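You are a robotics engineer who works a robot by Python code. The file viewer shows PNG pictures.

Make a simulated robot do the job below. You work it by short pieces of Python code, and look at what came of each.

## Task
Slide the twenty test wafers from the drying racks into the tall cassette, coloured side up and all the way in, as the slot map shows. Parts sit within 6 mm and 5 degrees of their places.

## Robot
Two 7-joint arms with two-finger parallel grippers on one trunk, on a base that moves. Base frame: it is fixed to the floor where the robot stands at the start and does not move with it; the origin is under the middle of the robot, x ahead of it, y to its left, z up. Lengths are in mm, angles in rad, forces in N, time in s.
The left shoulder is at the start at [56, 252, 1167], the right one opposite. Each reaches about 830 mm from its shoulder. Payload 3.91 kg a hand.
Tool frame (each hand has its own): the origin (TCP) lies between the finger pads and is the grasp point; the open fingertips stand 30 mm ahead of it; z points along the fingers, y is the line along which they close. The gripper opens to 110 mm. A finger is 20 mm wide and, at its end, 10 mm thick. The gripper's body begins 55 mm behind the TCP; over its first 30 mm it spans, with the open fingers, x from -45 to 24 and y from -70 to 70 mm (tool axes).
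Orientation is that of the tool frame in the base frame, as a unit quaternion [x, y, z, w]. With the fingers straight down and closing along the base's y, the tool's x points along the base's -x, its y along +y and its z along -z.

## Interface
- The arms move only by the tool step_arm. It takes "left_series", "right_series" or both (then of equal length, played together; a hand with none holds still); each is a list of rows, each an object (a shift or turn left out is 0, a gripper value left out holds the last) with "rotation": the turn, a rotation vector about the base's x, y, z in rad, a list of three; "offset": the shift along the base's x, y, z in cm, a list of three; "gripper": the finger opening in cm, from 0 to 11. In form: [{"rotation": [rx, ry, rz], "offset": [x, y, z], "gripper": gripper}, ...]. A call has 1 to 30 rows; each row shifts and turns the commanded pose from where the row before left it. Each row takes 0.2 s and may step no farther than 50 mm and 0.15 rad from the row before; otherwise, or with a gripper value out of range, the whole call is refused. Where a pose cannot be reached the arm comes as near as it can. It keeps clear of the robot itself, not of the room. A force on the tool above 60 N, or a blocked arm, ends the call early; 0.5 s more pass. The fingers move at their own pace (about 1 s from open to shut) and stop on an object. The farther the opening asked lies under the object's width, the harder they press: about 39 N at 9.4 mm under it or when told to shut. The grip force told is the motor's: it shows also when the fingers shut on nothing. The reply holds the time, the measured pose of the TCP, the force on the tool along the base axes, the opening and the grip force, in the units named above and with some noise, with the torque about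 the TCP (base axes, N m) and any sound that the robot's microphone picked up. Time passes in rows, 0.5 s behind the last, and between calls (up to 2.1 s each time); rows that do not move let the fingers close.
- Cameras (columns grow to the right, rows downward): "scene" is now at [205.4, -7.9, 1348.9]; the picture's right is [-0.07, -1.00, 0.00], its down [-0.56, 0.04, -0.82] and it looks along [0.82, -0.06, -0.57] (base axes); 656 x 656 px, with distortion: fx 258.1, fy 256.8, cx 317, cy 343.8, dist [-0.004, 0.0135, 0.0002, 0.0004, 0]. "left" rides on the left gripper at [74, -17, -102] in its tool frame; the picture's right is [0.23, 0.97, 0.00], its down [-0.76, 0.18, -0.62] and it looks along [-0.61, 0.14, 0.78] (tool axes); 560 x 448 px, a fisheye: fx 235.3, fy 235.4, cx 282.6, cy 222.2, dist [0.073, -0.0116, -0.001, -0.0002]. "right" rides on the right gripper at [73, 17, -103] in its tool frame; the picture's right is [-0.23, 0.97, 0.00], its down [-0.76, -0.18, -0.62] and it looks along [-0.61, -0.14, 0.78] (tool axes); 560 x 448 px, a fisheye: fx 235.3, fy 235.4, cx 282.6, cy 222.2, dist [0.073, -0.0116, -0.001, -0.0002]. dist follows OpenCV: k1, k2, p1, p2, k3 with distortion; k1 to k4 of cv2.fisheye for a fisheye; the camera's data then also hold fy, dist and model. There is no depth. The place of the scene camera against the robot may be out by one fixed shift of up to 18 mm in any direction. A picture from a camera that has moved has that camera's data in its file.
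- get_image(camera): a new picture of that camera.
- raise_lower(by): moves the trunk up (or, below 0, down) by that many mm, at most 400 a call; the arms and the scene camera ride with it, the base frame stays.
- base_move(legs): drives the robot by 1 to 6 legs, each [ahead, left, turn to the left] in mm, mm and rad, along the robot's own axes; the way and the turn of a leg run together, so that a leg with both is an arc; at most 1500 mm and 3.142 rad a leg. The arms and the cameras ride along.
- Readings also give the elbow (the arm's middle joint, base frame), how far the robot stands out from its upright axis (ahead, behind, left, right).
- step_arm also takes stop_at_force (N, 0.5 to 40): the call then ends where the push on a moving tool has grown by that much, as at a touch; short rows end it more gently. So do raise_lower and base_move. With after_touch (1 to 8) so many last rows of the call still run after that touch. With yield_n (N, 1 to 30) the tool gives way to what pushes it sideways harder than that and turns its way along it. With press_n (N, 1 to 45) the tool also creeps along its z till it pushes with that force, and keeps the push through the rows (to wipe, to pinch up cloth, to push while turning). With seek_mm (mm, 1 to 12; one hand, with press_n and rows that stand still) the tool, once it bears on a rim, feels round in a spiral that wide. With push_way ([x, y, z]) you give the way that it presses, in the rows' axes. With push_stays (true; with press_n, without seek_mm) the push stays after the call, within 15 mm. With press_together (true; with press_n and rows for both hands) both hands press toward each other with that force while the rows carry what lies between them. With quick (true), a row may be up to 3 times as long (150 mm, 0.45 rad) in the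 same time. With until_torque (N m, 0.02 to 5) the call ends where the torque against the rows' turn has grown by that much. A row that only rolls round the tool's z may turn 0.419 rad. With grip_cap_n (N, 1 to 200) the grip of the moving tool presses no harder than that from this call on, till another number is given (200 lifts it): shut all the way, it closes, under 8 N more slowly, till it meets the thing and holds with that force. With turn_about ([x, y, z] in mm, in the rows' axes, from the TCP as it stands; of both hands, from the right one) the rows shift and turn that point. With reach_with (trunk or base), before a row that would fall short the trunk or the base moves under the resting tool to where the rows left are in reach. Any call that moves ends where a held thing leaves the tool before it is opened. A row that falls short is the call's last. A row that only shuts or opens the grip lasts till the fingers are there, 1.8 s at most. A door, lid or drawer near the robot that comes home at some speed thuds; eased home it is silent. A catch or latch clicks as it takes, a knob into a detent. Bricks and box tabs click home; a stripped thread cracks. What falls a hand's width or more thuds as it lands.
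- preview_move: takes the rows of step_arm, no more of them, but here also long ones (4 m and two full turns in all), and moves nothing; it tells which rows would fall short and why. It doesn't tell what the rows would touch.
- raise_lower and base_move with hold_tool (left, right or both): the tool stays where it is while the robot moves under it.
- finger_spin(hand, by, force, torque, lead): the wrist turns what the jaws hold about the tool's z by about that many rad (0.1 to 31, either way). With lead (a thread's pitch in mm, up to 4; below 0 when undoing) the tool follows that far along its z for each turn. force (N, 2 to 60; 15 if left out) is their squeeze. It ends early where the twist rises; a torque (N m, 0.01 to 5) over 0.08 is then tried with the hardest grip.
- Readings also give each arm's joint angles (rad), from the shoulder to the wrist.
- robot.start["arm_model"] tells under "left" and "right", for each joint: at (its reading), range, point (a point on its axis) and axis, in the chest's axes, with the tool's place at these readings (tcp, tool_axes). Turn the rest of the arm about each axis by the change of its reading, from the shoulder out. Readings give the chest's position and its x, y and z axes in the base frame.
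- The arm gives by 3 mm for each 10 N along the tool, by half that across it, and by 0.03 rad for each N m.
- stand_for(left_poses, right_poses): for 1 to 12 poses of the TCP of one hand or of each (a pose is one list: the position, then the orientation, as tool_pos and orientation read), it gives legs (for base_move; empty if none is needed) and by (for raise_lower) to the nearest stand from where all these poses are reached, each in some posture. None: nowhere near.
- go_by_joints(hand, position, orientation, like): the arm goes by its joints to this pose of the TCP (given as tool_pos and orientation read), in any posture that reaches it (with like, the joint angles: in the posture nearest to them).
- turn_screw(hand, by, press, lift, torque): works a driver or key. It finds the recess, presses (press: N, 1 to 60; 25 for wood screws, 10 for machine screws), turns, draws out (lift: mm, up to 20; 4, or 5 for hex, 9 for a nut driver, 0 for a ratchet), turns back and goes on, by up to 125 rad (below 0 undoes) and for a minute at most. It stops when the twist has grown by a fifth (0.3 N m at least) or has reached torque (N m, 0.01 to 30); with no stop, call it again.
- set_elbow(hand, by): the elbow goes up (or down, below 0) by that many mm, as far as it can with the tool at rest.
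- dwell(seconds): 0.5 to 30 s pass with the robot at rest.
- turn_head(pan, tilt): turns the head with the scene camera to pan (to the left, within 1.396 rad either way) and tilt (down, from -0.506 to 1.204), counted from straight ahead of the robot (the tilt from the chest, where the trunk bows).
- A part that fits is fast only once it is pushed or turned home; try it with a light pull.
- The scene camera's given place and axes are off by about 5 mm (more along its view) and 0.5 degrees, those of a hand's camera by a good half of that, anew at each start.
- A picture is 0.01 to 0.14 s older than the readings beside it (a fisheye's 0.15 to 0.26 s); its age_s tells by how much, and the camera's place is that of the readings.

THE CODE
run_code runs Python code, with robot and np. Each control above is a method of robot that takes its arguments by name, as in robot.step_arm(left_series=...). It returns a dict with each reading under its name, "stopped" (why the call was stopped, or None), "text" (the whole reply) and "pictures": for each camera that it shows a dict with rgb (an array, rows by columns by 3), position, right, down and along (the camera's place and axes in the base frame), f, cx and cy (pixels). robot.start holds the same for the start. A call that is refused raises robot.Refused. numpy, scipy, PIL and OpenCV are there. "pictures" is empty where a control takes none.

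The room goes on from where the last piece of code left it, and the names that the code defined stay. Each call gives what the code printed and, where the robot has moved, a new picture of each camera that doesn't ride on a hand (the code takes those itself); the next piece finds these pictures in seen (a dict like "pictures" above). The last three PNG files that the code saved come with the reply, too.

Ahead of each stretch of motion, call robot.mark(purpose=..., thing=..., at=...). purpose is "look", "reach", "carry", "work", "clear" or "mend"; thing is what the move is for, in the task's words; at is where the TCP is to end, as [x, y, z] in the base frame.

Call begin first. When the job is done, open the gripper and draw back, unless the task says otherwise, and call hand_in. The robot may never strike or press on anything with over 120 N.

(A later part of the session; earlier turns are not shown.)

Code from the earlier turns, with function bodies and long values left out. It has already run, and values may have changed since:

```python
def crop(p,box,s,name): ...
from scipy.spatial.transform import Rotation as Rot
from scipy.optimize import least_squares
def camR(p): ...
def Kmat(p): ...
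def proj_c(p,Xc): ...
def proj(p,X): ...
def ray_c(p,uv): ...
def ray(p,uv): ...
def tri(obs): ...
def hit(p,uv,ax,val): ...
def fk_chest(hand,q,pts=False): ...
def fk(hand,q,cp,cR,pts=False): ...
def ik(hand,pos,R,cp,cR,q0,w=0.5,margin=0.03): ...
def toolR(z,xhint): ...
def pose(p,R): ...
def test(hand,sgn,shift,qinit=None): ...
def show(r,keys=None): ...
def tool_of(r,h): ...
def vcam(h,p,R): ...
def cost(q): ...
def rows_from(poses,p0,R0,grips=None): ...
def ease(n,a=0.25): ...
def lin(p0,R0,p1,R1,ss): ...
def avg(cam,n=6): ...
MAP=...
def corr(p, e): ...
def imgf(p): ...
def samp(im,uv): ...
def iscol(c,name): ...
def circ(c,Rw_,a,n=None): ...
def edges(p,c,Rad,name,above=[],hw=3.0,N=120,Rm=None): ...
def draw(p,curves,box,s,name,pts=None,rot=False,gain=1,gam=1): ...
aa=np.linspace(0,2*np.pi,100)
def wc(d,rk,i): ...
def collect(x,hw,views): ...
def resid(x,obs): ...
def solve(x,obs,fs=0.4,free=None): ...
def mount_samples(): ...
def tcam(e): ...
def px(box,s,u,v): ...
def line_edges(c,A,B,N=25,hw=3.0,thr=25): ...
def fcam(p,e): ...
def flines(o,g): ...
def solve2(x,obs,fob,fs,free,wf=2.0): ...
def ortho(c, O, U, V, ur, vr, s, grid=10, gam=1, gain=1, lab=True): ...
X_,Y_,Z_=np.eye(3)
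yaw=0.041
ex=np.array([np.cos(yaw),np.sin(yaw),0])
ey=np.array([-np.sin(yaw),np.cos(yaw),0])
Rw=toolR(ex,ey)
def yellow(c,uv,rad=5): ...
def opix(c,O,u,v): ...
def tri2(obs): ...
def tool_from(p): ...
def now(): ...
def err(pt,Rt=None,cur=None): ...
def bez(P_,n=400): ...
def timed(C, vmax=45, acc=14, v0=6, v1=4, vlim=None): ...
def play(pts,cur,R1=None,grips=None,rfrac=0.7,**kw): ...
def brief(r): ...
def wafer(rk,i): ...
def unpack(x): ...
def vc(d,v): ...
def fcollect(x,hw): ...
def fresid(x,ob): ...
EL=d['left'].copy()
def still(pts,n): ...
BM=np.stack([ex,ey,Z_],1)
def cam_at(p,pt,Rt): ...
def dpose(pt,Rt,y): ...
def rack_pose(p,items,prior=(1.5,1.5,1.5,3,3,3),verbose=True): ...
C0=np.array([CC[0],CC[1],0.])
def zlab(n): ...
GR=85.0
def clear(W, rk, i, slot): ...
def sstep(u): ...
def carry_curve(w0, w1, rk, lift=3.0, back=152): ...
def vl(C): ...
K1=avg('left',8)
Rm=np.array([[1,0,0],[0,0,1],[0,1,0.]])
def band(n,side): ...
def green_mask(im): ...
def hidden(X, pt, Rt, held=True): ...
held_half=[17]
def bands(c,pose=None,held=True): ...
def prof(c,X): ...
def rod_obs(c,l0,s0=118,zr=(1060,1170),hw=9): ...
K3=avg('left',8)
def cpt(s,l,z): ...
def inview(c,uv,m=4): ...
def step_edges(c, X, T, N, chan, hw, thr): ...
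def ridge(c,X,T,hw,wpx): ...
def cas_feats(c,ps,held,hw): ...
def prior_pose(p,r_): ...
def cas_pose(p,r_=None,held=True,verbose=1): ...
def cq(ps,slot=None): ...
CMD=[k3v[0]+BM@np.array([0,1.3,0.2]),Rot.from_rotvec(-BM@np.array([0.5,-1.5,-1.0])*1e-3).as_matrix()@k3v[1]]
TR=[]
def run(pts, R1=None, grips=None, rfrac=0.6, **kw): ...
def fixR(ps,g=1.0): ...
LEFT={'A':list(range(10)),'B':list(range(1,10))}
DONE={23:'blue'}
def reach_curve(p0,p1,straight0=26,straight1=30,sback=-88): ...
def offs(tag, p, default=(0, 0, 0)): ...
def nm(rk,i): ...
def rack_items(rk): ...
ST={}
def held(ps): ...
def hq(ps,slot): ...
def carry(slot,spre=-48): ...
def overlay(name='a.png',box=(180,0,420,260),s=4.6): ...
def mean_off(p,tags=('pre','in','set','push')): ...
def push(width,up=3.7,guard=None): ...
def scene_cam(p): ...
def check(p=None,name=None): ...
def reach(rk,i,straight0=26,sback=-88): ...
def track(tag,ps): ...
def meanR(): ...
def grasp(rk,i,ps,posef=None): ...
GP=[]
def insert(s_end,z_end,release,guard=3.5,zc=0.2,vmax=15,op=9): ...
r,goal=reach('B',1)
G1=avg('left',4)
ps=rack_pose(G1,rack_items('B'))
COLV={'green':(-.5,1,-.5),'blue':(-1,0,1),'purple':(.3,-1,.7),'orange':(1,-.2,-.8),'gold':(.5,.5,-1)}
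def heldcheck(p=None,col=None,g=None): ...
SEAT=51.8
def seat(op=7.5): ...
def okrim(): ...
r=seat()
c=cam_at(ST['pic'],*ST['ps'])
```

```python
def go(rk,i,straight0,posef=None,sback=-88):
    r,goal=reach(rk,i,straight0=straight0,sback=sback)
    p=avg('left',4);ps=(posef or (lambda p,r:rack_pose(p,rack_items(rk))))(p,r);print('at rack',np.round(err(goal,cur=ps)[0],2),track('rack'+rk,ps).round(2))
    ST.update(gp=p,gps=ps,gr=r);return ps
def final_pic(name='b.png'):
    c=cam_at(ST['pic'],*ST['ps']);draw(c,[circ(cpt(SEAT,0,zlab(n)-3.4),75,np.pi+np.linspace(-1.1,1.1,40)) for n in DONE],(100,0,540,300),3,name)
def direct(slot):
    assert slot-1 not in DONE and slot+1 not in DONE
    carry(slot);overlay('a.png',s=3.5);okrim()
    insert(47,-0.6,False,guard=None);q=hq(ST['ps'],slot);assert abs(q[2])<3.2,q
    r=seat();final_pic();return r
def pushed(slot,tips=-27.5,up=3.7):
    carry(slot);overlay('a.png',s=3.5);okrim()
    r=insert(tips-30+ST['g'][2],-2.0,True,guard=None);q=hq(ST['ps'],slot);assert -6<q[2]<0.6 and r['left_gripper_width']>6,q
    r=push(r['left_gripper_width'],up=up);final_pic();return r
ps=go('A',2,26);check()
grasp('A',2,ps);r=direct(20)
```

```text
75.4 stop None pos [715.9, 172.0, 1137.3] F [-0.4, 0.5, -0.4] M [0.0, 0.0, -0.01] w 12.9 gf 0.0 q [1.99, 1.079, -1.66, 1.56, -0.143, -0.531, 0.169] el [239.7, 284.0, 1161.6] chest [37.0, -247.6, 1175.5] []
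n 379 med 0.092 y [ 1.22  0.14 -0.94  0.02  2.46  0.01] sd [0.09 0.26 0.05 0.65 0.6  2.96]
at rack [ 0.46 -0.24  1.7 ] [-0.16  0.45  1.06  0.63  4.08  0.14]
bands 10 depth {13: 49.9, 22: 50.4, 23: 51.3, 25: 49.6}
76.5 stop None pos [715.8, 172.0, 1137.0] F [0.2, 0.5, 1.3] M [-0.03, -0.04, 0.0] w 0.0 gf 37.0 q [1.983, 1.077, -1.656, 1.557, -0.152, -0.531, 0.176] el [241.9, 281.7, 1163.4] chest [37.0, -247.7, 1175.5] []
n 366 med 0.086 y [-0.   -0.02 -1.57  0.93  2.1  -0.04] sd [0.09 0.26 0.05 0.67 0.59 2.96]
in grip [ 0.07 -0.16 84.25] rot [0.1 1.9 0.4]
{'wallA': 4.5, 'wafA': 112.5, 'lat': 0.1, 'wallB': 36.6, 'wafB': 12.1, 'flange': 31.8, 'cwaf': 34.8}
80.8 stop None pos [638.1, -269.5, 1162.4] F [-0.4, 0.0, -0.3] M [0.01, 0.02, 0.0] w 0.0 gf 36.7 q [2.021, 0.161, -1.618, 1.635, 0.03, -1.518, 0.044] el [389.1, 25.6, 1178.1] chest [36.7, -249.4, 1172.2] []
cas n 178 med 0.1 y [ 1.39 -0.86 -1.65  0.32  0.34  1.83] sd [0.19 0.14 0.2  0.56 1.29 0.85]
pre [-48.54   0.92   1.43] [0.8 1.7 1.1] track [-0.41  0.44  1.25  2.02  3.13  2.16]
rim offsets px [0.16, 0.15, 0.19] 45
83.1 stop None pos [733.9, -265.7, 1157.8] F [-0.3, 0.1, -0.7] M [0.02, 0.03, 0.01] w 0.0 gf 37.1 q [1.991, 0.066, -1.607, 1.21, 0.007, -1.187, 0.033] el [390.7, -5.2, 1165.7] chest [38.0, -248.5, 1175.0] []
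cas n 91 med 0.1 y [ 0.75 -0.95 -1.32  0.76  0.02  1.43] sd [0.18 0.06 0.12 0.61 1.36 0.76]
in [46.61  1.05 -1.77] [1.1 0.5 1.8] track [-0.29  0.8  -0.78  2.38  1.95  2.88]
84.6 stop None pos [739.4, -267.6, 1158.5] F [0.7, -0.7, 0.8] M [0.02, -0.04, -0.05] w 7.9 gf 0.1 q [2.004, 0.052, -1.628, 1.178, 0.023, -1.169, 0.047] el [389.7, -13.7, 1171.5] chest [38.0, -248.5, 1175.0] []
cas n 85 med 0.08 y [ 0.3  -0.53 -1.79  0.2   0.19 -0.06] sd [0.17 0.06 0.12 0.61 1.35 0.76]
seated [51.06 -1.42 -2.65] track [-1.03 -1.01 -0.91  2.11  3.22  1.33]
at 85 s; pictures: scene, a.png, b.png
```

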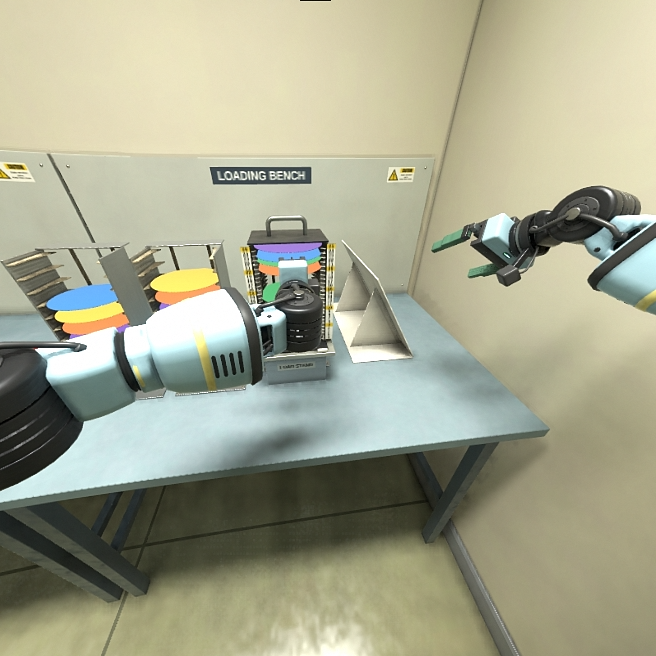

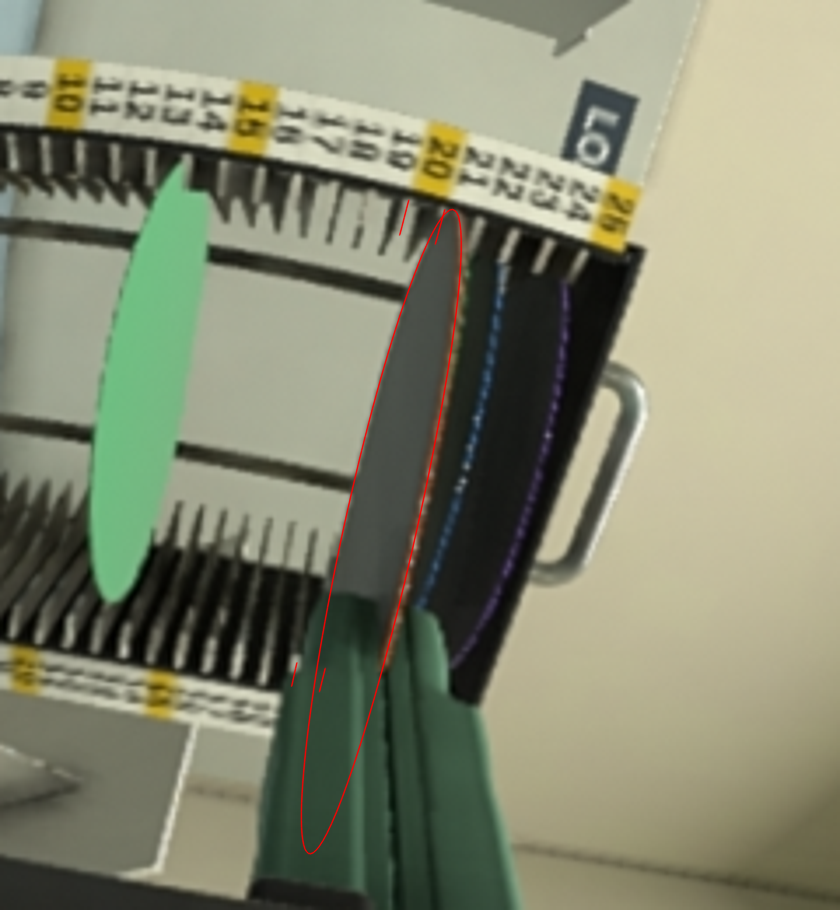

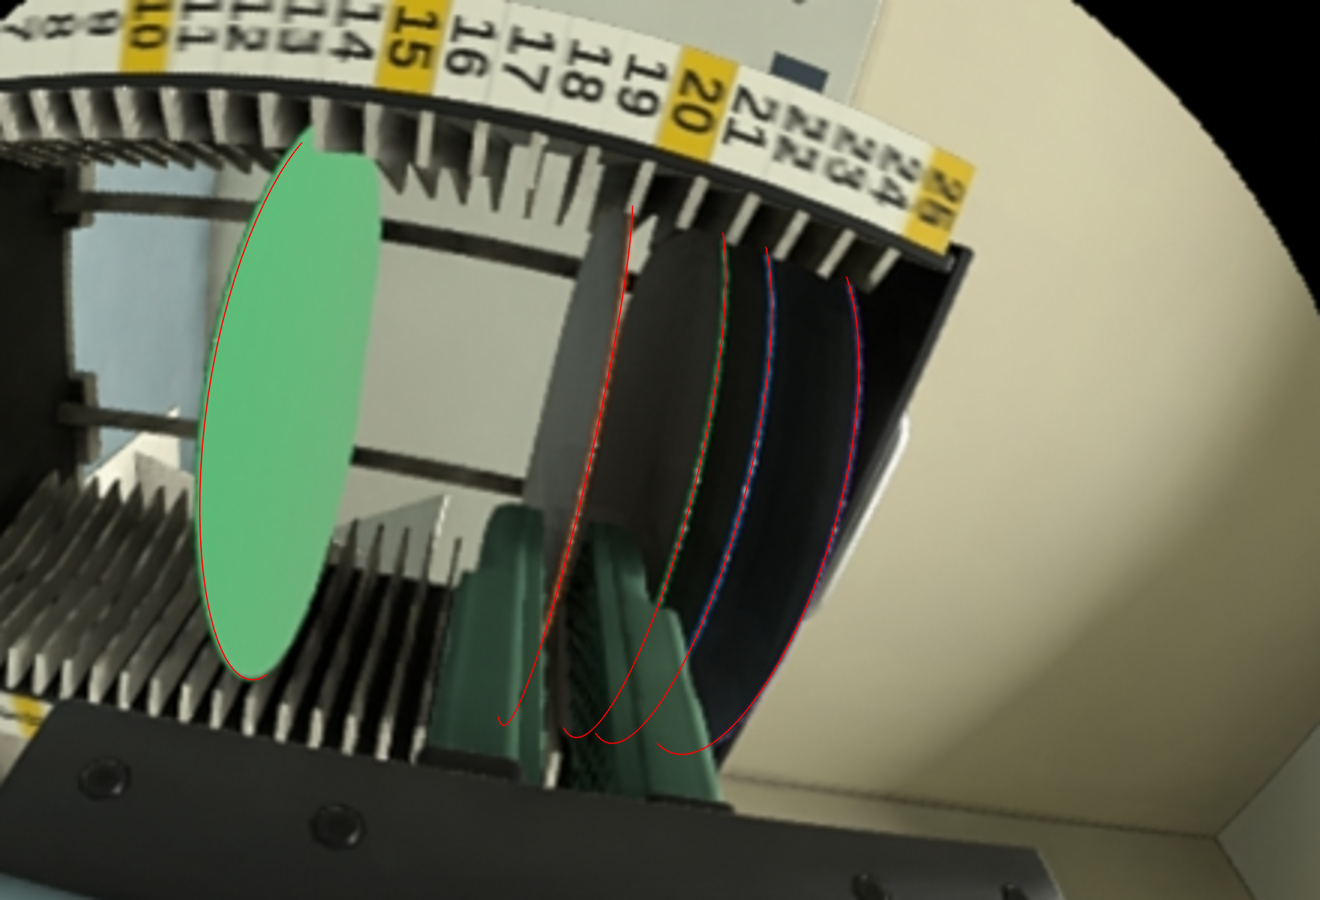

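```python
def wfit(p,ps,n,freez=False,held=False):
    c=cam_at(p,*ps);col=DONE[n];y=np.zeros(3);top=zlab(n)<c['position'][2]
    def cen(y): return cpt(51+y[0],y[1],zlab(n)-(3.05 if top else 3.4)+y[2])
    for it in range(3):
        if top:
            a,U,nn=edges(c,cen(y),75,col,[cpt(51,0,zlab(m)-3.4) for m in DONE if m!=n],hw=3,N=160);X=circ(cen(y),75,a)
            k=(abs(((X-C0)@ey))<62)&~hidden(X,*ps,held=held);a,U,nn=a[k],U[k],nn[k];bias=0.15
        else:
            a=np.pi+yaw+np.linspace(-1.0,1.0,70);X=circ(cen(y),75,a);uv=proj(c,X);t=proj(c,circ(cen(y),75,a+.01))-uv;t/=np.linalg.norm(t,axis=1)[:,None];nn=np.c_[t[:,1],-t[:,0]]
            s=np.linspace(-3,3,49);v=samp(imgf(c),uv[:,None]+s[None,:,None]*nn[:,None])@np.array(COLV[col]);v-=np.maximum(v[:,:3].mean(1),v[:,-3:].mean(1))[:,None]
            w=np.clip(v-0.4*v.max(1,keepdims=True),0,None);off=(w*s).sum(1)/np.maximum(w.sum(1),1e-6);k=(v.max(1)>6)&~hidden(X,*ps,held=held)&inview(c,uv);a,U,nn=a[k],(uv+off[:,None]*nn)[k],nn[k];bias=0
        if len(a)<10: return None
        o=least_squares(lambda y:np.r_[(((U-proj(c,circ(cen(y),75,a)))*nn).sum(1)-bias)/0.4,y/[4,1.5,1.0 if freez else 0.1]],y,loss='soft_l1');y=o.x
    return (y+[51,0,0]).round(1).tolist(),np.sqrt(np.diag(np.linalg.inv(o.jac.T@o.jac)))[0].round(2)
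for n in sorted(DONE): print(n,wfit(ST['pic'],ST['ps'],n),wfit(ST['pic'],ST['ps'],n,True))
c=cam_at(ST['pic'],*ST['ps']);print([np.round(rod_obs(c,l0,s0=118.3,zr=(1115,1140)),2) for l0 in(42,-42)])
```

```text
13 ([50.5, 1.3, -0.5], np.float64(0.24)) ([50.8, 1.1, -0.6], np.float64(0.25))
20 ([52.0, -0.9, -0.0], np.float64(0.87)) ([51.0, -0.7, -0.2], np.float64(3.13))
22 ([52.0, -0.0, 0.0], np.float64(0.43)) ([52.0, -0.0, 0.0], np.float64(2.26))
23 ([51.8, 0.0, 0.0], np.float64(0.32)) ([52.1, -0.0, 0.1], np.float64(1.86))
25 ([51.9, 0.5, 0.0], np.float64(0.2)) ([52.4, 0.3, 0.4], np.float64(1.12))
[array([42.05,  7.3 ]), array([-42.05,   7.9 ])]
at 85 s; pictures: none, as the robot has not moved
```

```python
ps=go('B',2,26);check()
grasp('B',2,ps);r=pushed(21)
print({n:wfit(ST['pic'],ST['ps'],n) for n in sorted(DONE)})
```

```text
87.6 stop None pos [725.8, -34.1, 1135.2] F [0.2, 0.7, -0.1] M [-0.01, 0.0, 0.02] w 13.2 gf 0.1 q [1.972, 0.684, -1.649, 1.632, -0.068, -0.995, 0.099] el [334.9, 191.8, 1162.9] chest [37.7, -248.5, 1175.4] []
n 299 med 0.086 y [ 1.28 -0.86 -1.88  1.7   2.51 -0.31] sd [0.13 0.26 0.06 0.73 0.79 2.96]
at rack [ 1.    0.94 -1.54] [ 0.57  0.26 -2.2   2.25  7.6   0.86]
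bands 10 depth {13: 50.0, 20: 49.9, 22: 51.6, 23: 51.1, 25: 49.5}
88.6 stop None pos [725.2, -32.8, 1137.3] F [-1.3, -0.2, -1.3] M [0.04, 0.03, -0.02] w 0.0 gf 30.8 q [1.976, 0.688, -1.648, 1.634, -0.063, -0.991, 0.094] el [331.3, 189.8, 1162.7] chest [37.9, -248.5, 1175.4] []
n 410 med 0.093 y [ 0.97 -1.17 -0.19  1.7   1.3  -0.42] sd [0.08 0.26 0.04 0.56 0.53 2.96]
in grip [-2.01 -0.61 83.82] rot [ 1.3  4.4 -1.9]
{'wallA': 55.0, 'wafA': 60.5, 'wallB': 4.7, 'wafB': 32.6, 'lat': 0.1, 'flange': 29.4, 'cwaf': 14.3}
92.1 stop None pos [638.4, -267.2, 1168.9] F [1.0, 1.3, 0.1] M [0.01, 0.05, -0.01] w 0.0 gf 30.4 q [2.021, 0.166, -1.593, 1.639, 0.031, -1.515, 0.017] el [390.3, 29.0, 1174.0] chest [38.2, -247.7, 1174.2] []
cas n 178 med 0.1 y [ 0.49 -1.62 -0.42  1.3   0.24 -0.02] sd [0.2  0.15 0.2  0.57 1.28 0.86]
pre [-48.89  -0.16  -0.39] [ 1.5  2.8 -1.3] track [-0.88 -0.23 -0.14  2.78  5.28  0.22]
rim offsets px [0.06, -0.08, 0.01] 45
94.8 stop None pos [712.5, -266.3, 1167.1] F [0.7, 0.5, 0.0] M [-0.02, 0.01, 0.0] w 9.9 gf 0.1 q [2.011, 0.101, -1.609, 1.321, 0.017, -1.264, 0.031] el [393.1, 5.9, 1173.8] chest [37.3, -247.9, 1175.5] []
cas n 143 med 0.1 y [ 0.13 -0.49 -0.65  1.42  0.34  0.14] sd [0.16 0.08 0.11 0.54 1.17 0.78]
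in [24.89 -0.67 -1.87] [ 0.2 -6.  -1.1] track [-1.66 -1.02 -0.64  1.48 -3.56  0.36]
97.4 stop None pos [718.5, -269.2, 1175.9] F [-3.1, 1.0, -0.2] M [-0.01, 0.0, 0.0] w 9.9 gf 0.0 q [2.012, 0.086, -1.602, 1.286, 0.026, -1.243, 0.021] el [387.9, 1.8, 1178.6] chest [35.4, -248.4, 1177.6] []
cas n 133 med 0.11 y [-1.    0.24 -2.12  1.08  0.8  -0.04] sd [0.16 0.08 0.11 0.54 1.14 0.84]
pushed: tip s -25.02 l -0.51 z over wafer 8.44 track [-2.43 -1.29 -0.6   1.39 -3.09 -0.24]
{13: ([50.6, 1.2, -0.5], np.float64(0.27)), 20: ([51.3, 0.0, -0.0], np.float64(3.79)), 21: ([44.9, -0.3, 0.0], np.float64(1.61)), 22: ([51.3, 0.2, -0.0], np.float64(0.91)), 23: ([48.4, -0.1, 0.0], np.float64(0.64)), 25: ([50.5, -0.3, 0.0], np.float64(0.36))}
at 97 s; pictures: scene, a.png, b.png
```

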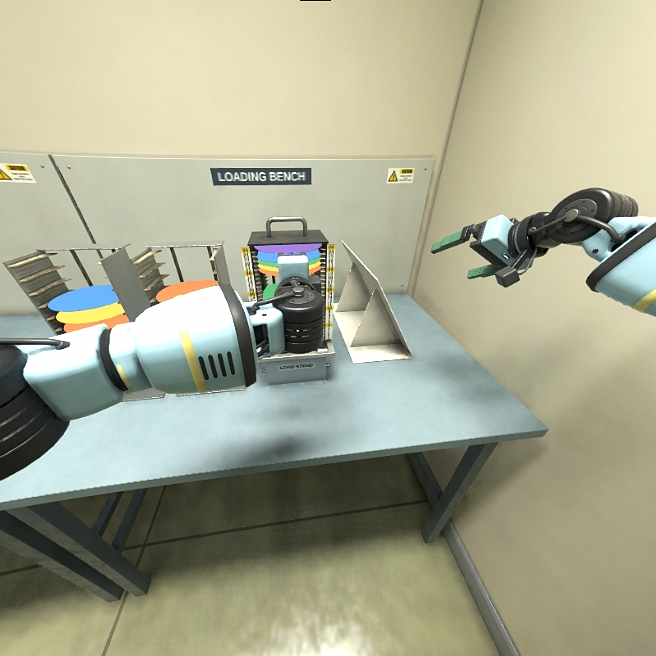

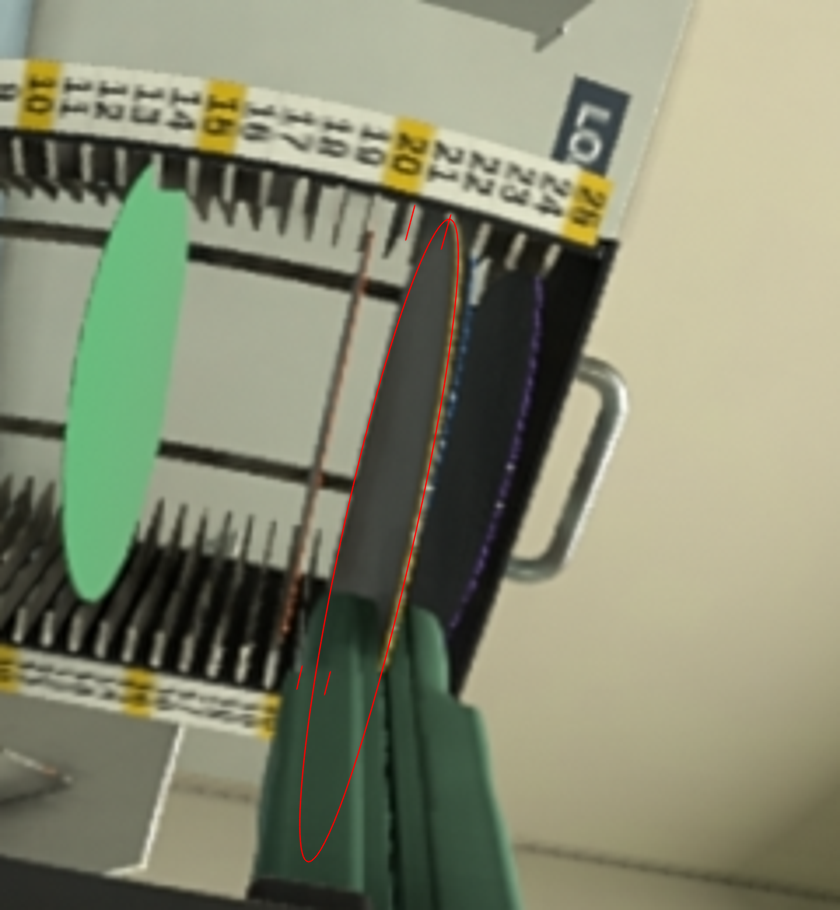

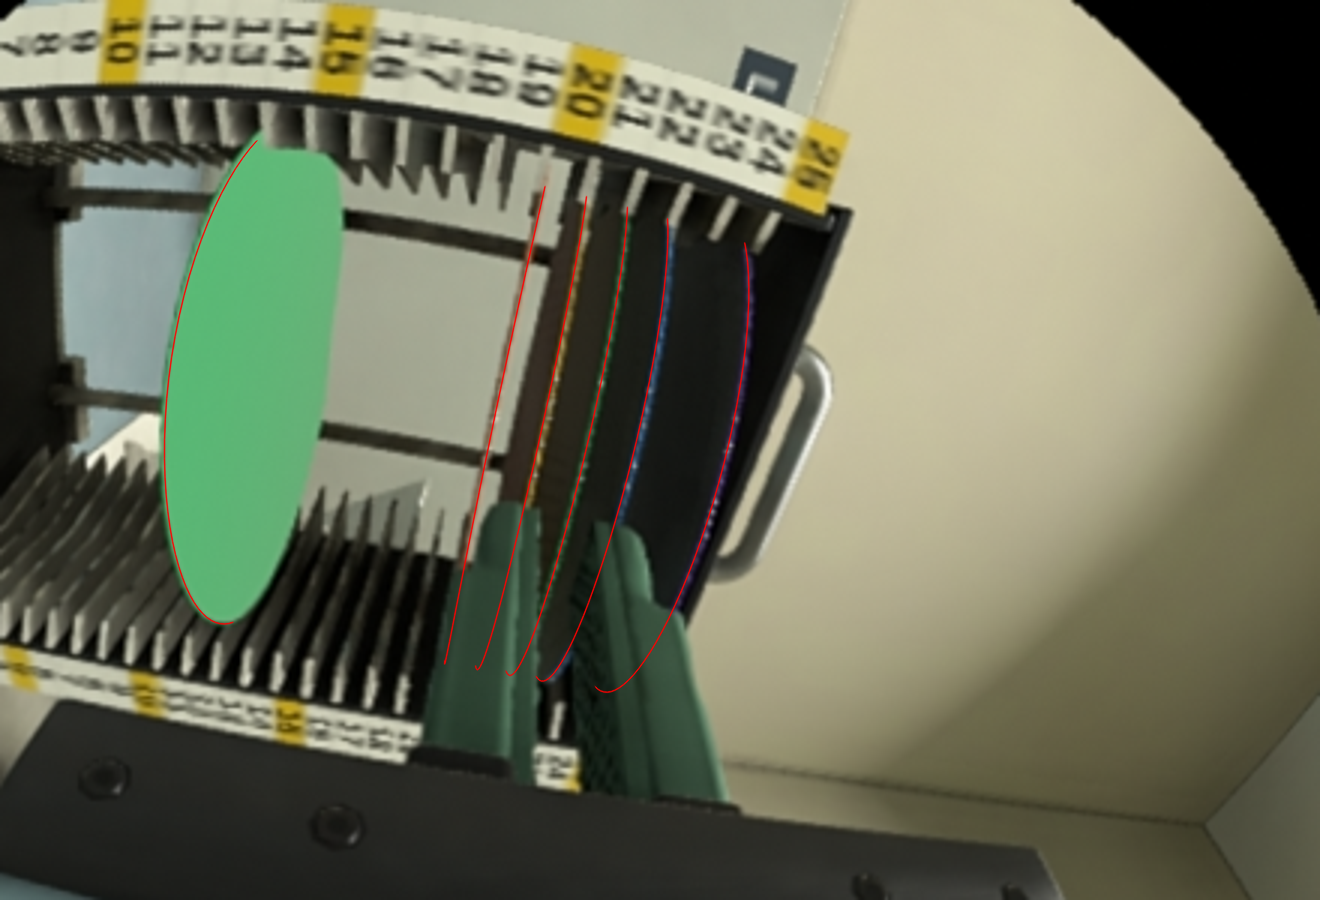

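```python
TIP=-54.3
ps=go('A',3,10);check(name='c.png')
grasp('A',3,ps);r=direct(15)
print({n:wfit(ST['pic'],ST['ps'],n) for n in sorted(DONE)})
```

```text
101.1 stop None pos [716.9, 174.7, 1109.0] F [-0.4, -0.2, 0.2] M [-0.03, 0.0, -0.03] w 13.0 gf 0.0 q [1.868, 1.068, -1.59, 1.534, -0.276, -0.527, 0.262] el [242.6, 281.0, 1146.5] chest [37.7, -248.2, 1176.8] []
n 436 med 0.096 y [-0.77 -0.72 -1.15  0.67  1.95 -0.28] sd [0.07 0.26 0.04 0.55 0.5  2.96]
at rack [ 0.95  1.12 -0.03] [ 0.48  1.7  -0.07 -6.6  -0.45 -0.57]
bands 10 depth {13: 50.1, 20: 49.4, 21: 51.5, 22: 51.1, 23: 50.8, 25: 49.4}
102.9 stop None pos [717.1, 173.7, 1108.8] F [0.0, 0.3, 1.3] M [0.05, -0.01, 0.0] w 0.0 gf 36.8 q [1.904, 1.07, -1.637, 1.539, -0.276, -0.532, 0.278] el [244.6, 277.9, 1151.3] chest [36.9, -248.8, 1173.4] []
n 439 med 0.099 y [ 1.52 -0.43 -1.37  2.23  1.83 -0.17] sd [0.07 0.26 0.04 0.56 0.5  2.96]
in grip [-0.71 -0.3  83.99] rot [-1.9 -0.4 -2.4]
{'wallA': 4.5, 'lat': 0.1, 'wallB': 36.6, 'wafB': 12.1, 'flange': 31.8, 'cwaf': 291.0}
107.2 stop None pos [637.9, -268.3, 1113.0] F [-0.2, 1.1, -0.5] M [0.05, 0.01, -0.03] w 0.0 gf 36.7 q [1.874, 0.162, -1.604, 1.625, -0.115, -1.51, 0.047] el [390.3, 26.6, 1132.2] chest [37.0, -248.7, 1173.2] []
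cas n 175 med 0.1 y [-0.29 -1.73 -0.76  0.48  0.57 -0.11] sd [0.16 0.14 0.2  0.56 1.26 0.85]
pre [-50.27   0.31   0.04] [-2.9  0.3 -1.9] track [-2.48  0.29 -0.06 -0.95  3.14 -1.02]
rim offsets px [-0.09, -0.45, -0.37] 45
109.5 stop None pos [734.9, -266.4, 1110.4] F [-0.7, 0.8, -0.9] M [-0.02, -0.01, 0.07] w 0.0 gf 37.3 q [1.892, 0.054, -1.606, 1.178, -0.103, -1.173, 0.082] el [392.2, -6.2, 1134.6] chest [37.1, -248.6, 1172.9] []
cas n 111 med 0.07 y [ 0.21 -1.13 -2.14  1.    0.21  0.25] sd [0.14 0.05 0.12 0.49 1.29 0.68]
in [47.19 -1.55 -2.72] [-2.6  1.  -0.5] track [-0.73 -1.79 -2.2  -0.67  3.85  0.41]
111.0 stop None pos [740.9, -264.4, 1112.8] F [-0.1, -0.2, 0.0] M [0.01, -0.01, 0.02] w 9.8 gf 0.0 q [1.895, 0.054, -1.602, 1.161, -0.098, -1.155, 0.079] el [390.4, -10.2, 1136.4] chest [37.1, -248.7, 1172.9] []
cas n 107 med 0.09 y [-0.05 -1.22 -1.83  1.12  0.61  0.58] sd [0.14 0.05 0.11 0.49 1.32 0.71]
seated [52.61 -0.01 -0.38] track [ 0.08 -0.91 -0.13 -0.57  4.46 -0.92]
{13: ([58.9, 0.1, 0.4], np.float64(11.44)), 15: ([53.1, 0.3, -0.0], np.float64(1.0)), 20: ([50.3, -1.2, 0.0], np.float64(0.19)), 21: ([51.1, -0.4, 0.0], np.float64(0.16)), 22: ([51.2, 0.0, 0.0], np.float64(0.14)), 23: ([51.2, -0.1, 0.0], np.float64(0.12)), 25: ([51.0, 0.0, 0.0], np.float64(0.49))}
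at 111 s; pictures: scene, c.png, a.png, b.png
```

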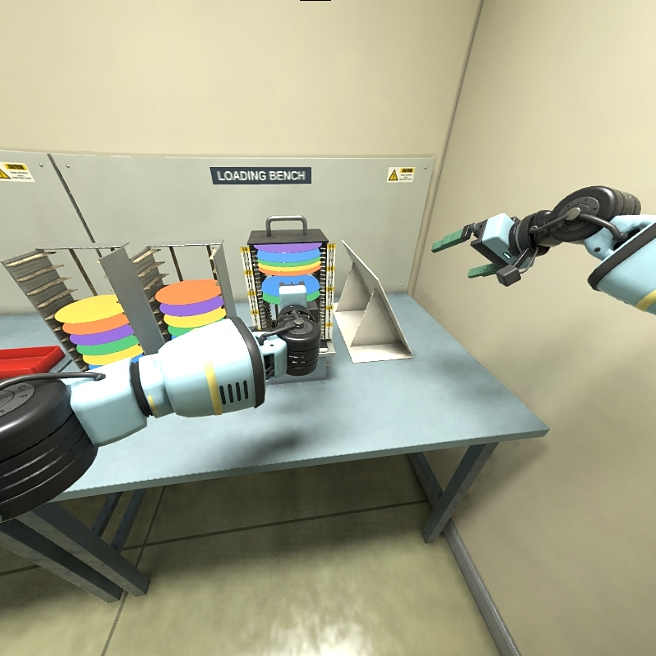

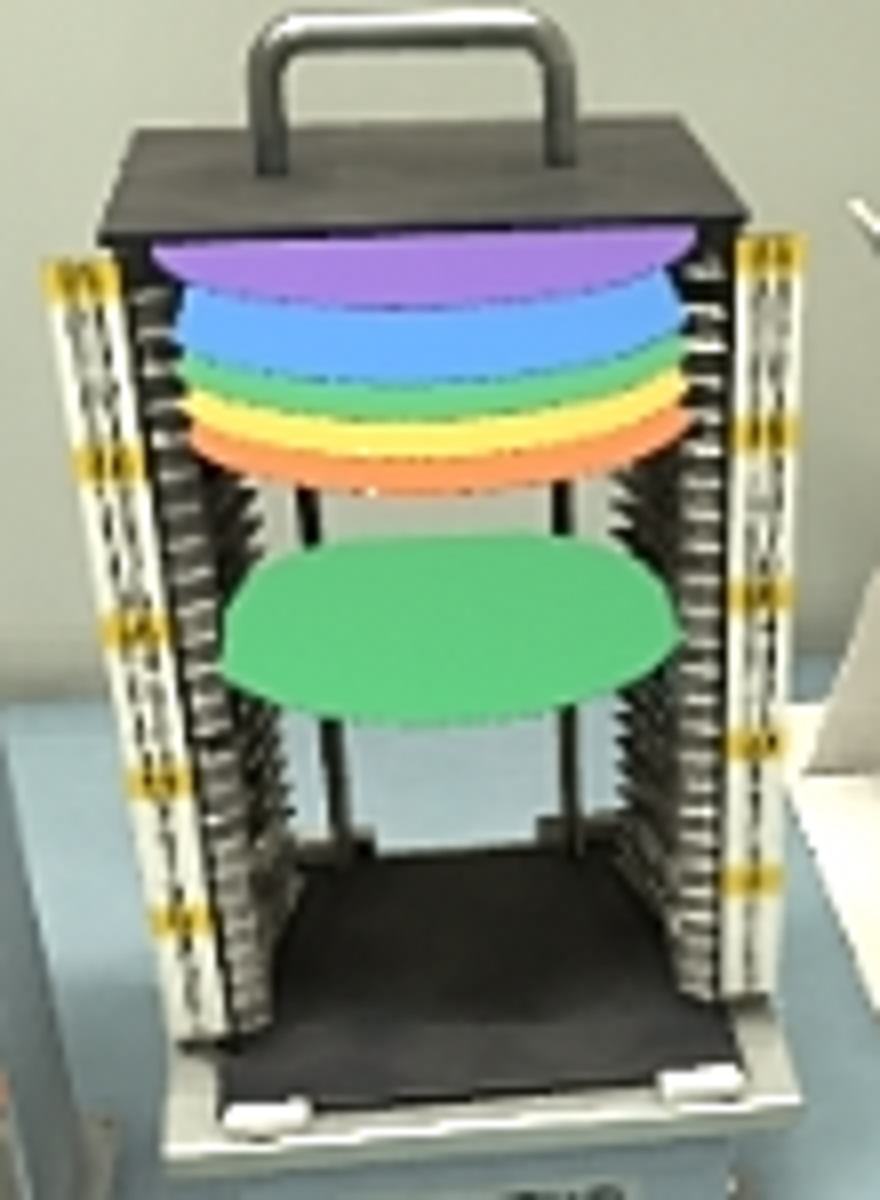

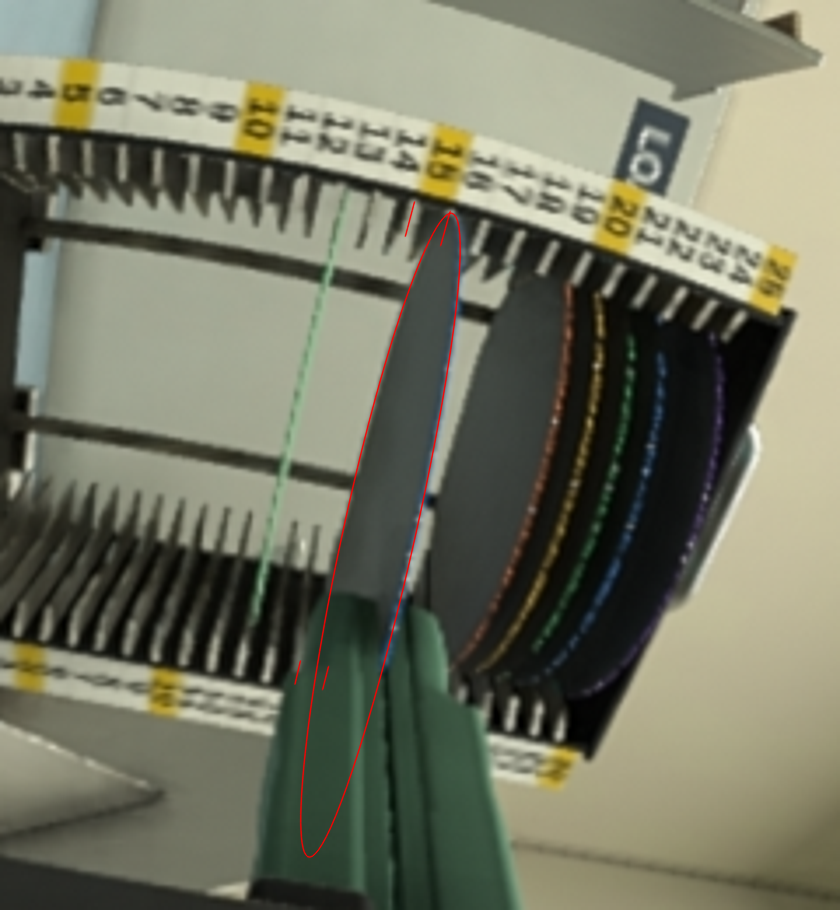

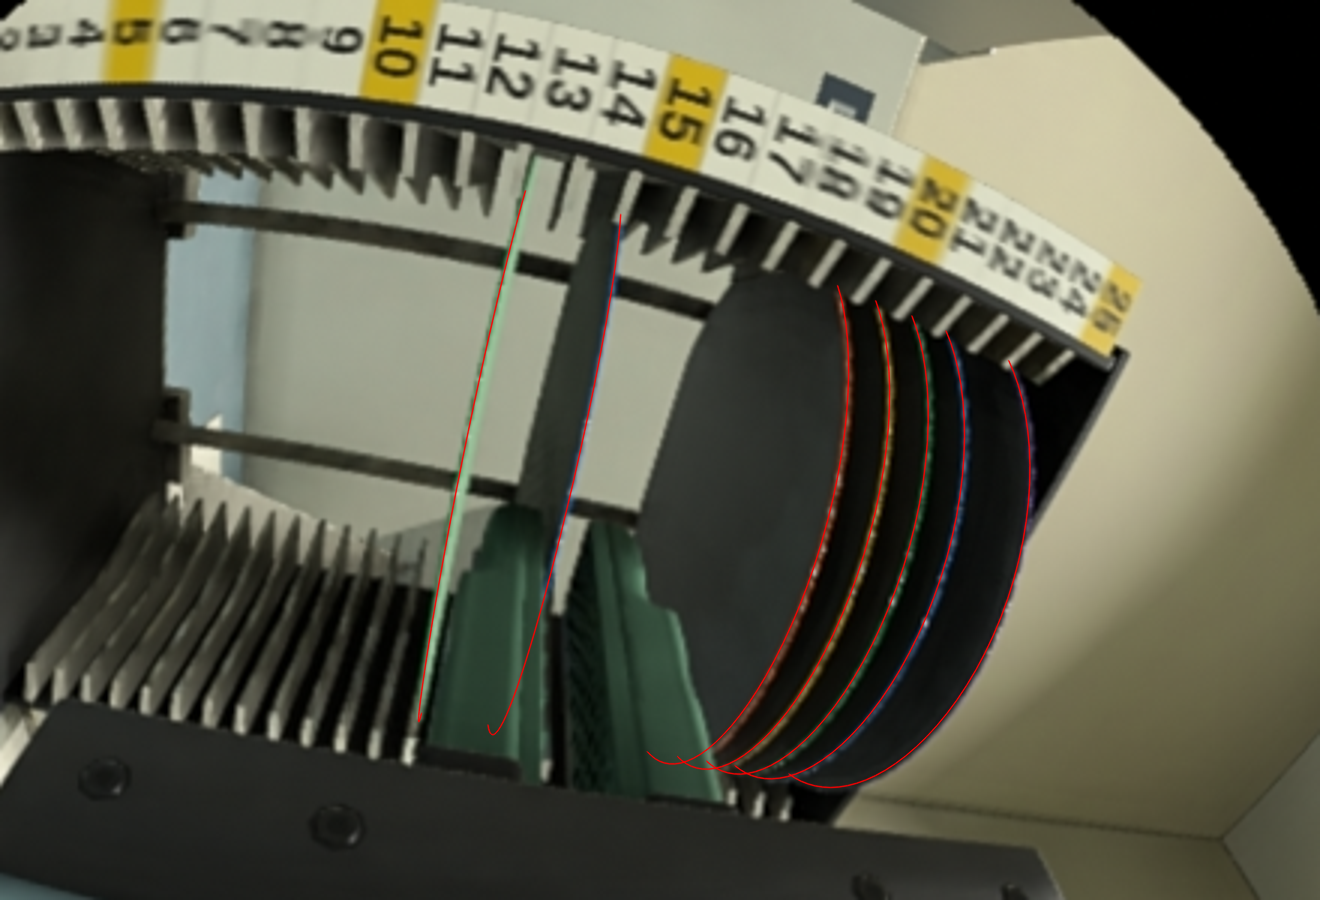

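```python
SEAT=51.2
def reach(rk,i,straight0=26,sback=-88):
    goal=wafer(rk,i)-ex*GR+Z_*0.3;p1=goal-offs('rack'+rk,goal,(0,0,0));p0=CMD[0].copy()
    if straight0>20:   # fingers still straddle the wafer: leave at its level
        zc=zlab(ST['slot'])-3.3;p0[2]=0.65*(zc-mean_off(p0)[2])+0.35*(CMD[0][2]+zc-ST['ps'][0][2])
    C=reach_curve(p0,p1,straight0=straight0,sback=sback)
    def vl(C): return np.minimum(18+0.45*np.maximum(np.linalg.norm(C-p0,axis=1)-25,0),14+0.45*np.maximum(np.linalg.norm(C-p1,axis=1)-25,0))
    pts=still(timed(C,vmax=48,acc=12,v0=3,v1=3,vlim=vl),2)
    robot.mark(purpose='reach',thing=nm(rk,i),at=[float(v) for v in goal])
    g=[None]*4+[13]*(len(pts)-4)
    r=run(pts,grips=g,R1=meanR());brief(r);held_half[0]=24
    return r,goal
def direct(slot):
    assert slot-1 not in DONE and slot+1 not in DONE
    carry(slot);overlay('a.png',s=3.5);okrim()
    r=insert(SEAT,-2.3,True,guard=None,op=8,zc=-0.2);DONE[slot]=MAP[slot];final_pic()
    q=hq(ST['ps'],slot);assert -6<q[2]<1 and r['left_gripper_width']>5.5,q
    return r
def fits(): print({n:wfit(ST['pic'],ST['ps'],n) for n in sorted(DONE) if abs(zlab(n)-ST['ps'][0][2]+13)>28})
ps=go('B',3,26);check()
grasp('B',3,ps);r=direct(18);fits()
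```

```text
113.9 stop None pos [722.5, -38.5, 1110.0] F [-0.6, -0.1, 0.6] M [0.0, 0.01, -0.01] w 13.0 gf 0.0 q [1.911, 0.681, -1.621, 1.637, -0.124, -1.004, 0.113] el [334.6, 188.7, 1144.2] chest [38.1, -248.5, 1173.3] []
n 333 med 0.092 y [ 0.03  0.03 -2.36  1.1   2.   -0.02] sd [0.1  0.27 0.06 0.68 0.66 2.96]
at rack [-2.24 -1.36  2.87] [-2.22 -1.6   1.55 -2.16  7.34 -4.48]
bands 10 depth {13: 49.9, 15: 51.3, 20: 49.5, 21: 51.7, 22: 51.6, 23: 51.1, 25: 49.4}
115.2 stop None pos [724.1, -37.4, 1108.1] F [0.6, 0.4, 1.7] M [0.04, -0.13, -0.01] w 0.2 gf 32.8 q [1.902, 0.675, -1.621, 1.628, -0.14, -1.009, 0.12] el [333.2, 184.6, 1142.0] chest [37.9, -248.5, 1173.4] []
n 337 med 0.105 y [-0.29  0.11 -1.36 -0.37  4.72  0.01] sd [0.1  0.27 0.06 0.66 0.64 2.96]
in grip [ 1.52 -0.16 85.82] rot [-1.3  2.   2.3]
{'wallA': 55.0, 'wafA': 60.5, 'wallB': 4.7, 'wafB': 33.4, 'lat': 0.1, 'flange': 29.4, 'cwaf': 14.3}
118.7 stop None pos [636.4, -272.7, 1141.0] F [-1.0, -0.8, -1.1] M [0.01, 0.01, -0.02] w 0.2 gf 32.9 q [1.922, 0.154, -1.574, 1.627, -0.063, -1.522, 0.01] el [388.2, 20.1, 1143.6] chest [37.4, -247.4, 1173.8] []
cas n 174 med 0.1 y [-0.33 -0.17 -2.38  0.7   0.65  0.21] sd [0.19 0.15 0.21 0.56 1.33 0.87]
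pre [-49.01   0.21  -1.58] [-1.2  0.7  2.7] track [-1.58 -0.13 -1.65 -1.08  3.39  2.43]
rim offsets px [-0.12, 0.17, 0.48] 43
121.6 stop None pos [737.0, -267.8, 1139.6] F [0.6, 0.7, 0.9] M [0.0, 0.0, 0.0] w 8.1 gf 0.1 q [1.93, 0.052, -1.562, 1.183, -0.061, -1.178, 0.019] el [389.2, -10.9, 1148.4] chest [37.7, -249.0, 1173.9] []
cas n 87 med 0.08 y [ 0.19 -0.74 -1.16  1.35  0.78 -0.19] sd [0.18 0.06 0.12 0.57 1.33 0.81]
in [51.05 -0.53 -1.76] [-0.6  0.8  2.1] track [-0.88 -0.84 -0.13 -0.41  3.46  1.79]
{13: ([49.4, 2.2, -0.1], np.float64(0.38)), 20: ([50.6, -1.0, -0.0], np.float64(0.44)), 21: ([51.2, -0.2, -0.0], np.float64(0.33)), 22: ([51.3, 0.1, 0.0], np.float64(0.24)), 23: ([51.3, 0.0, 0.0], np.float64(0.19)), 25: ([51.7, 0.7, 0.0], np.float64(0.19))}
at 122 s; pictures: scene, a.png, b.png
```

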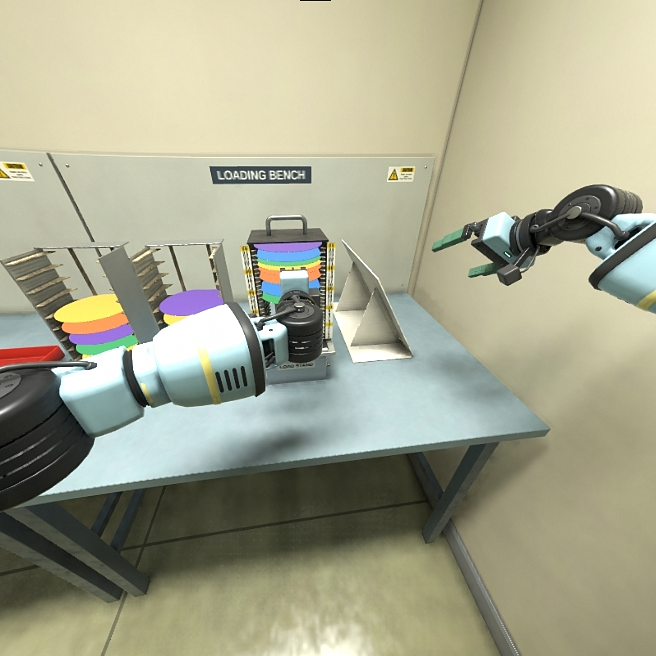

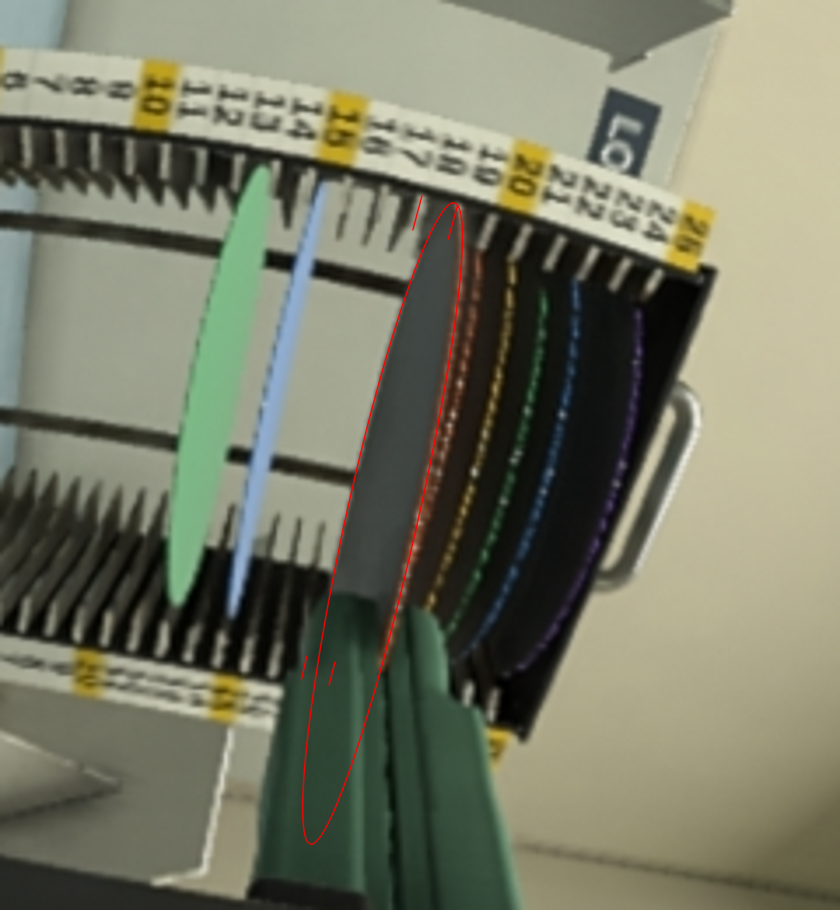

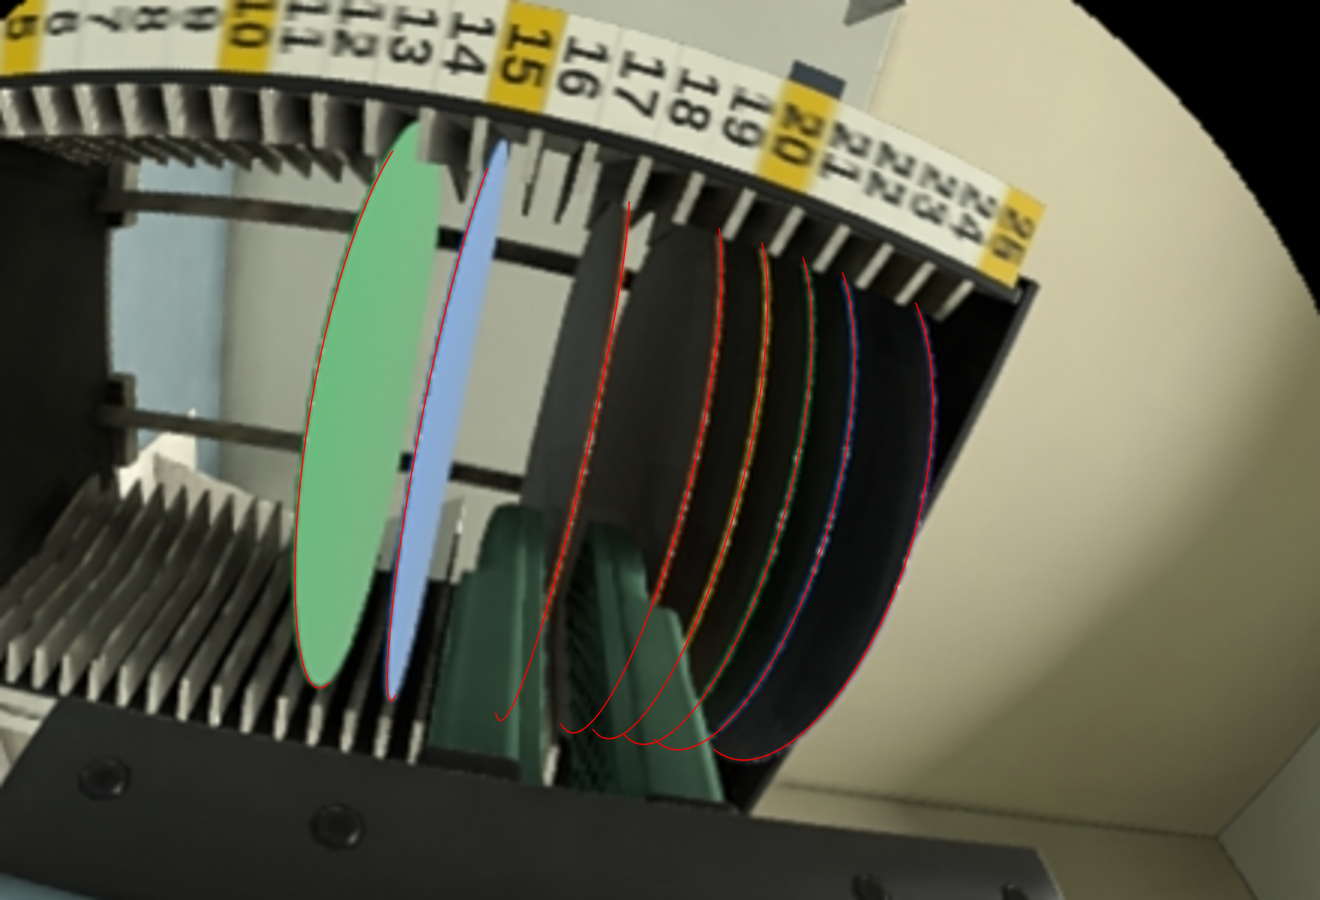

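```python
def mean_off(p,tags=None):
    Q=np.array([q for t,q,e in TR]);E=np.array([e[:3] for t,q,e in TR]);w=np.exp(-((Q[:,2]-p[2])/90)**2-((Q[:,1]-p[1])/200)**2)
    return BM@((w@E+3*E.mean(0))/(w.sum()+3))
def offs(tag,p,default=None): return mean_off(p)
E=np.array([e for t,q,e in TR]);print(E.mean(0),E.std(0))
ps=go('A',4,26);check()
grasp('A',4,ps);r=pushed(17);fits()
```

```text
[-0.298 -0.156 -0.232  0.768  1.968 -0.125] [0.982 1.096 0.911 1.703 2.69  2.315]
125.5 stop None pos [717.9, 172.8, 1079.6] F [-0.1, 1.2, 0.0] M [0.01, -0.03, 0.01] w 13.0 gf 0.0 q [1.817, 1.056, -1.592, 1.522, -0.365, -0.543, 0.337] el [243.2, 275.2, 1133.8] chest [37.7, -247.5, 1175.7] []
n 237 med 0.064 y [-0.61 -0.09 -2.86 -0.33  4.26 -0.03] sd [0.13 0.26 0.06 0.77 0.98 2.96]
at rack [ 0.83 -1.49 -1.5 ] [ 0.65 -1.1  -1.52 -1.5   7.51  0.6 ]
bands 10 depth {13: 49.9, 15: 51.3, 18: 50.0, 20: None, 21: 51.8, 22: 51.0, 23: 51.1, 25: 49.5}
126.6 stop None pos [715.4, 173.4, 1081.5] F [0.5, -0.3, -0.2] M [-0.01, 0.03, 0.0] w 0.0 gf 32.1 q [1.822, 1.061, -1.593, 1.531, -0.356, -0.543, 0.328] el [241.5, 279.9, 1136.8] chest [37.7, -247.5, 1175.7] []
n 353 med 0.085 y [ 0.39  0.15 -1.88  1.15  1.03  0.02] sd [0.08 0.26 0.04 0.59 0.6  2.96]
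in grip [-0.09 -0.99 85.05] rot [-1.8  4.   1.5]
{'wallA': 4.5, 'wafA': 66.5, 'lat': 0.1, 'wallB': 36.6, 'wafB': 12.1, 'flange': 31.8, 'cwaf': 23.7}
131.1 stop None pos [638.3, -270.7, 1132.1] F [0.1, -0.5, 0.0] M [0.03, 0.0, 0.03] w 0.0 gf 31.1 q [1.873, 0.155, -1.541, 1.625, -0.108, -1.511, -0.016] el [388.7, 25.5, 1131.2] chest [37.5, -247.5, 1176.1] []
cas n 173 med 0.1 y [-0.46 -1.34 -1.73 -0.06  0.71 -0.38] sd [0.18 0.14 0.21 0.58 1.32 0.86]
pre [-49.    -1.26  -0.26] [-1.3  0.8  0.6] track [-1.42 -1.74 -0.82 -2.47  3.69  0.36]
rim offsets px [0.1, 0.15, 0.11] 45
133.8 stop None pos [713.3, -266.7, 1131.6] F [0.4, 0.5, 0.5] M [0.01, -0.03, 0.05] w 10.2 gf 0.0 q [1.89, 0.094, -1.55, 1.306, -0.094, -1.257, 0.014] el [387.3, 4.5, 1135.4] chest [38.0, -247.7, 1175.8] []
cas n 149 med 0.1 y [ 0.13 -1.42 -1.69  0.4   0.98 -0.19] sd [0.13 0.07 0.12 0.49 1.21 0.75]
in [26.89  0.5  -1.21] [-1.1  1.9  0.8] track [-1.41 -0.4   0.39 -2.31  4.81  0.57]
136.1 stop None pos [716.9, -267.8, 1137.3] F [-3.0, -0.9, -0.1] M [0.01, 0.0, 0.01] w 10.2 gf 0.1 q [1.89, 0.086, -1.529, 1.288, -0.093, -1.243, -0.007] el [391.9, 1.7, 1139.0] chest [37.6, -247.8, 1175.8] []
cas n 138 med 0.1 y [-0.11 -1.37 -0.88  0.85  0.75  0.33] sd [0.13 0.07 0.12 0.5  1.16 0.81]
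pushed: tip s -25.01 l -1.26 z over wafer 9.01 track [-1.76 -1.7   0.32 -2.47  5.69 -1.05]
{13: ([48.4, 2.5, -0.0], np.float64(0.48)), 20: ([50.8, -1.0, -0.0], np.float64(0.53)), 21: ([51.2, -0.6, 0.0], np.float64(0.38)), 22: ([51.3, 0.1, 0.0], np.float64(0.28)), 23: ([51.4, 0.1, 0.0], np.float64(0.22)), 25: ([51.1, -0.1, -0.0], np.float64(0.2))}
at 136 s; pictures: scene, a.png, b.png
```

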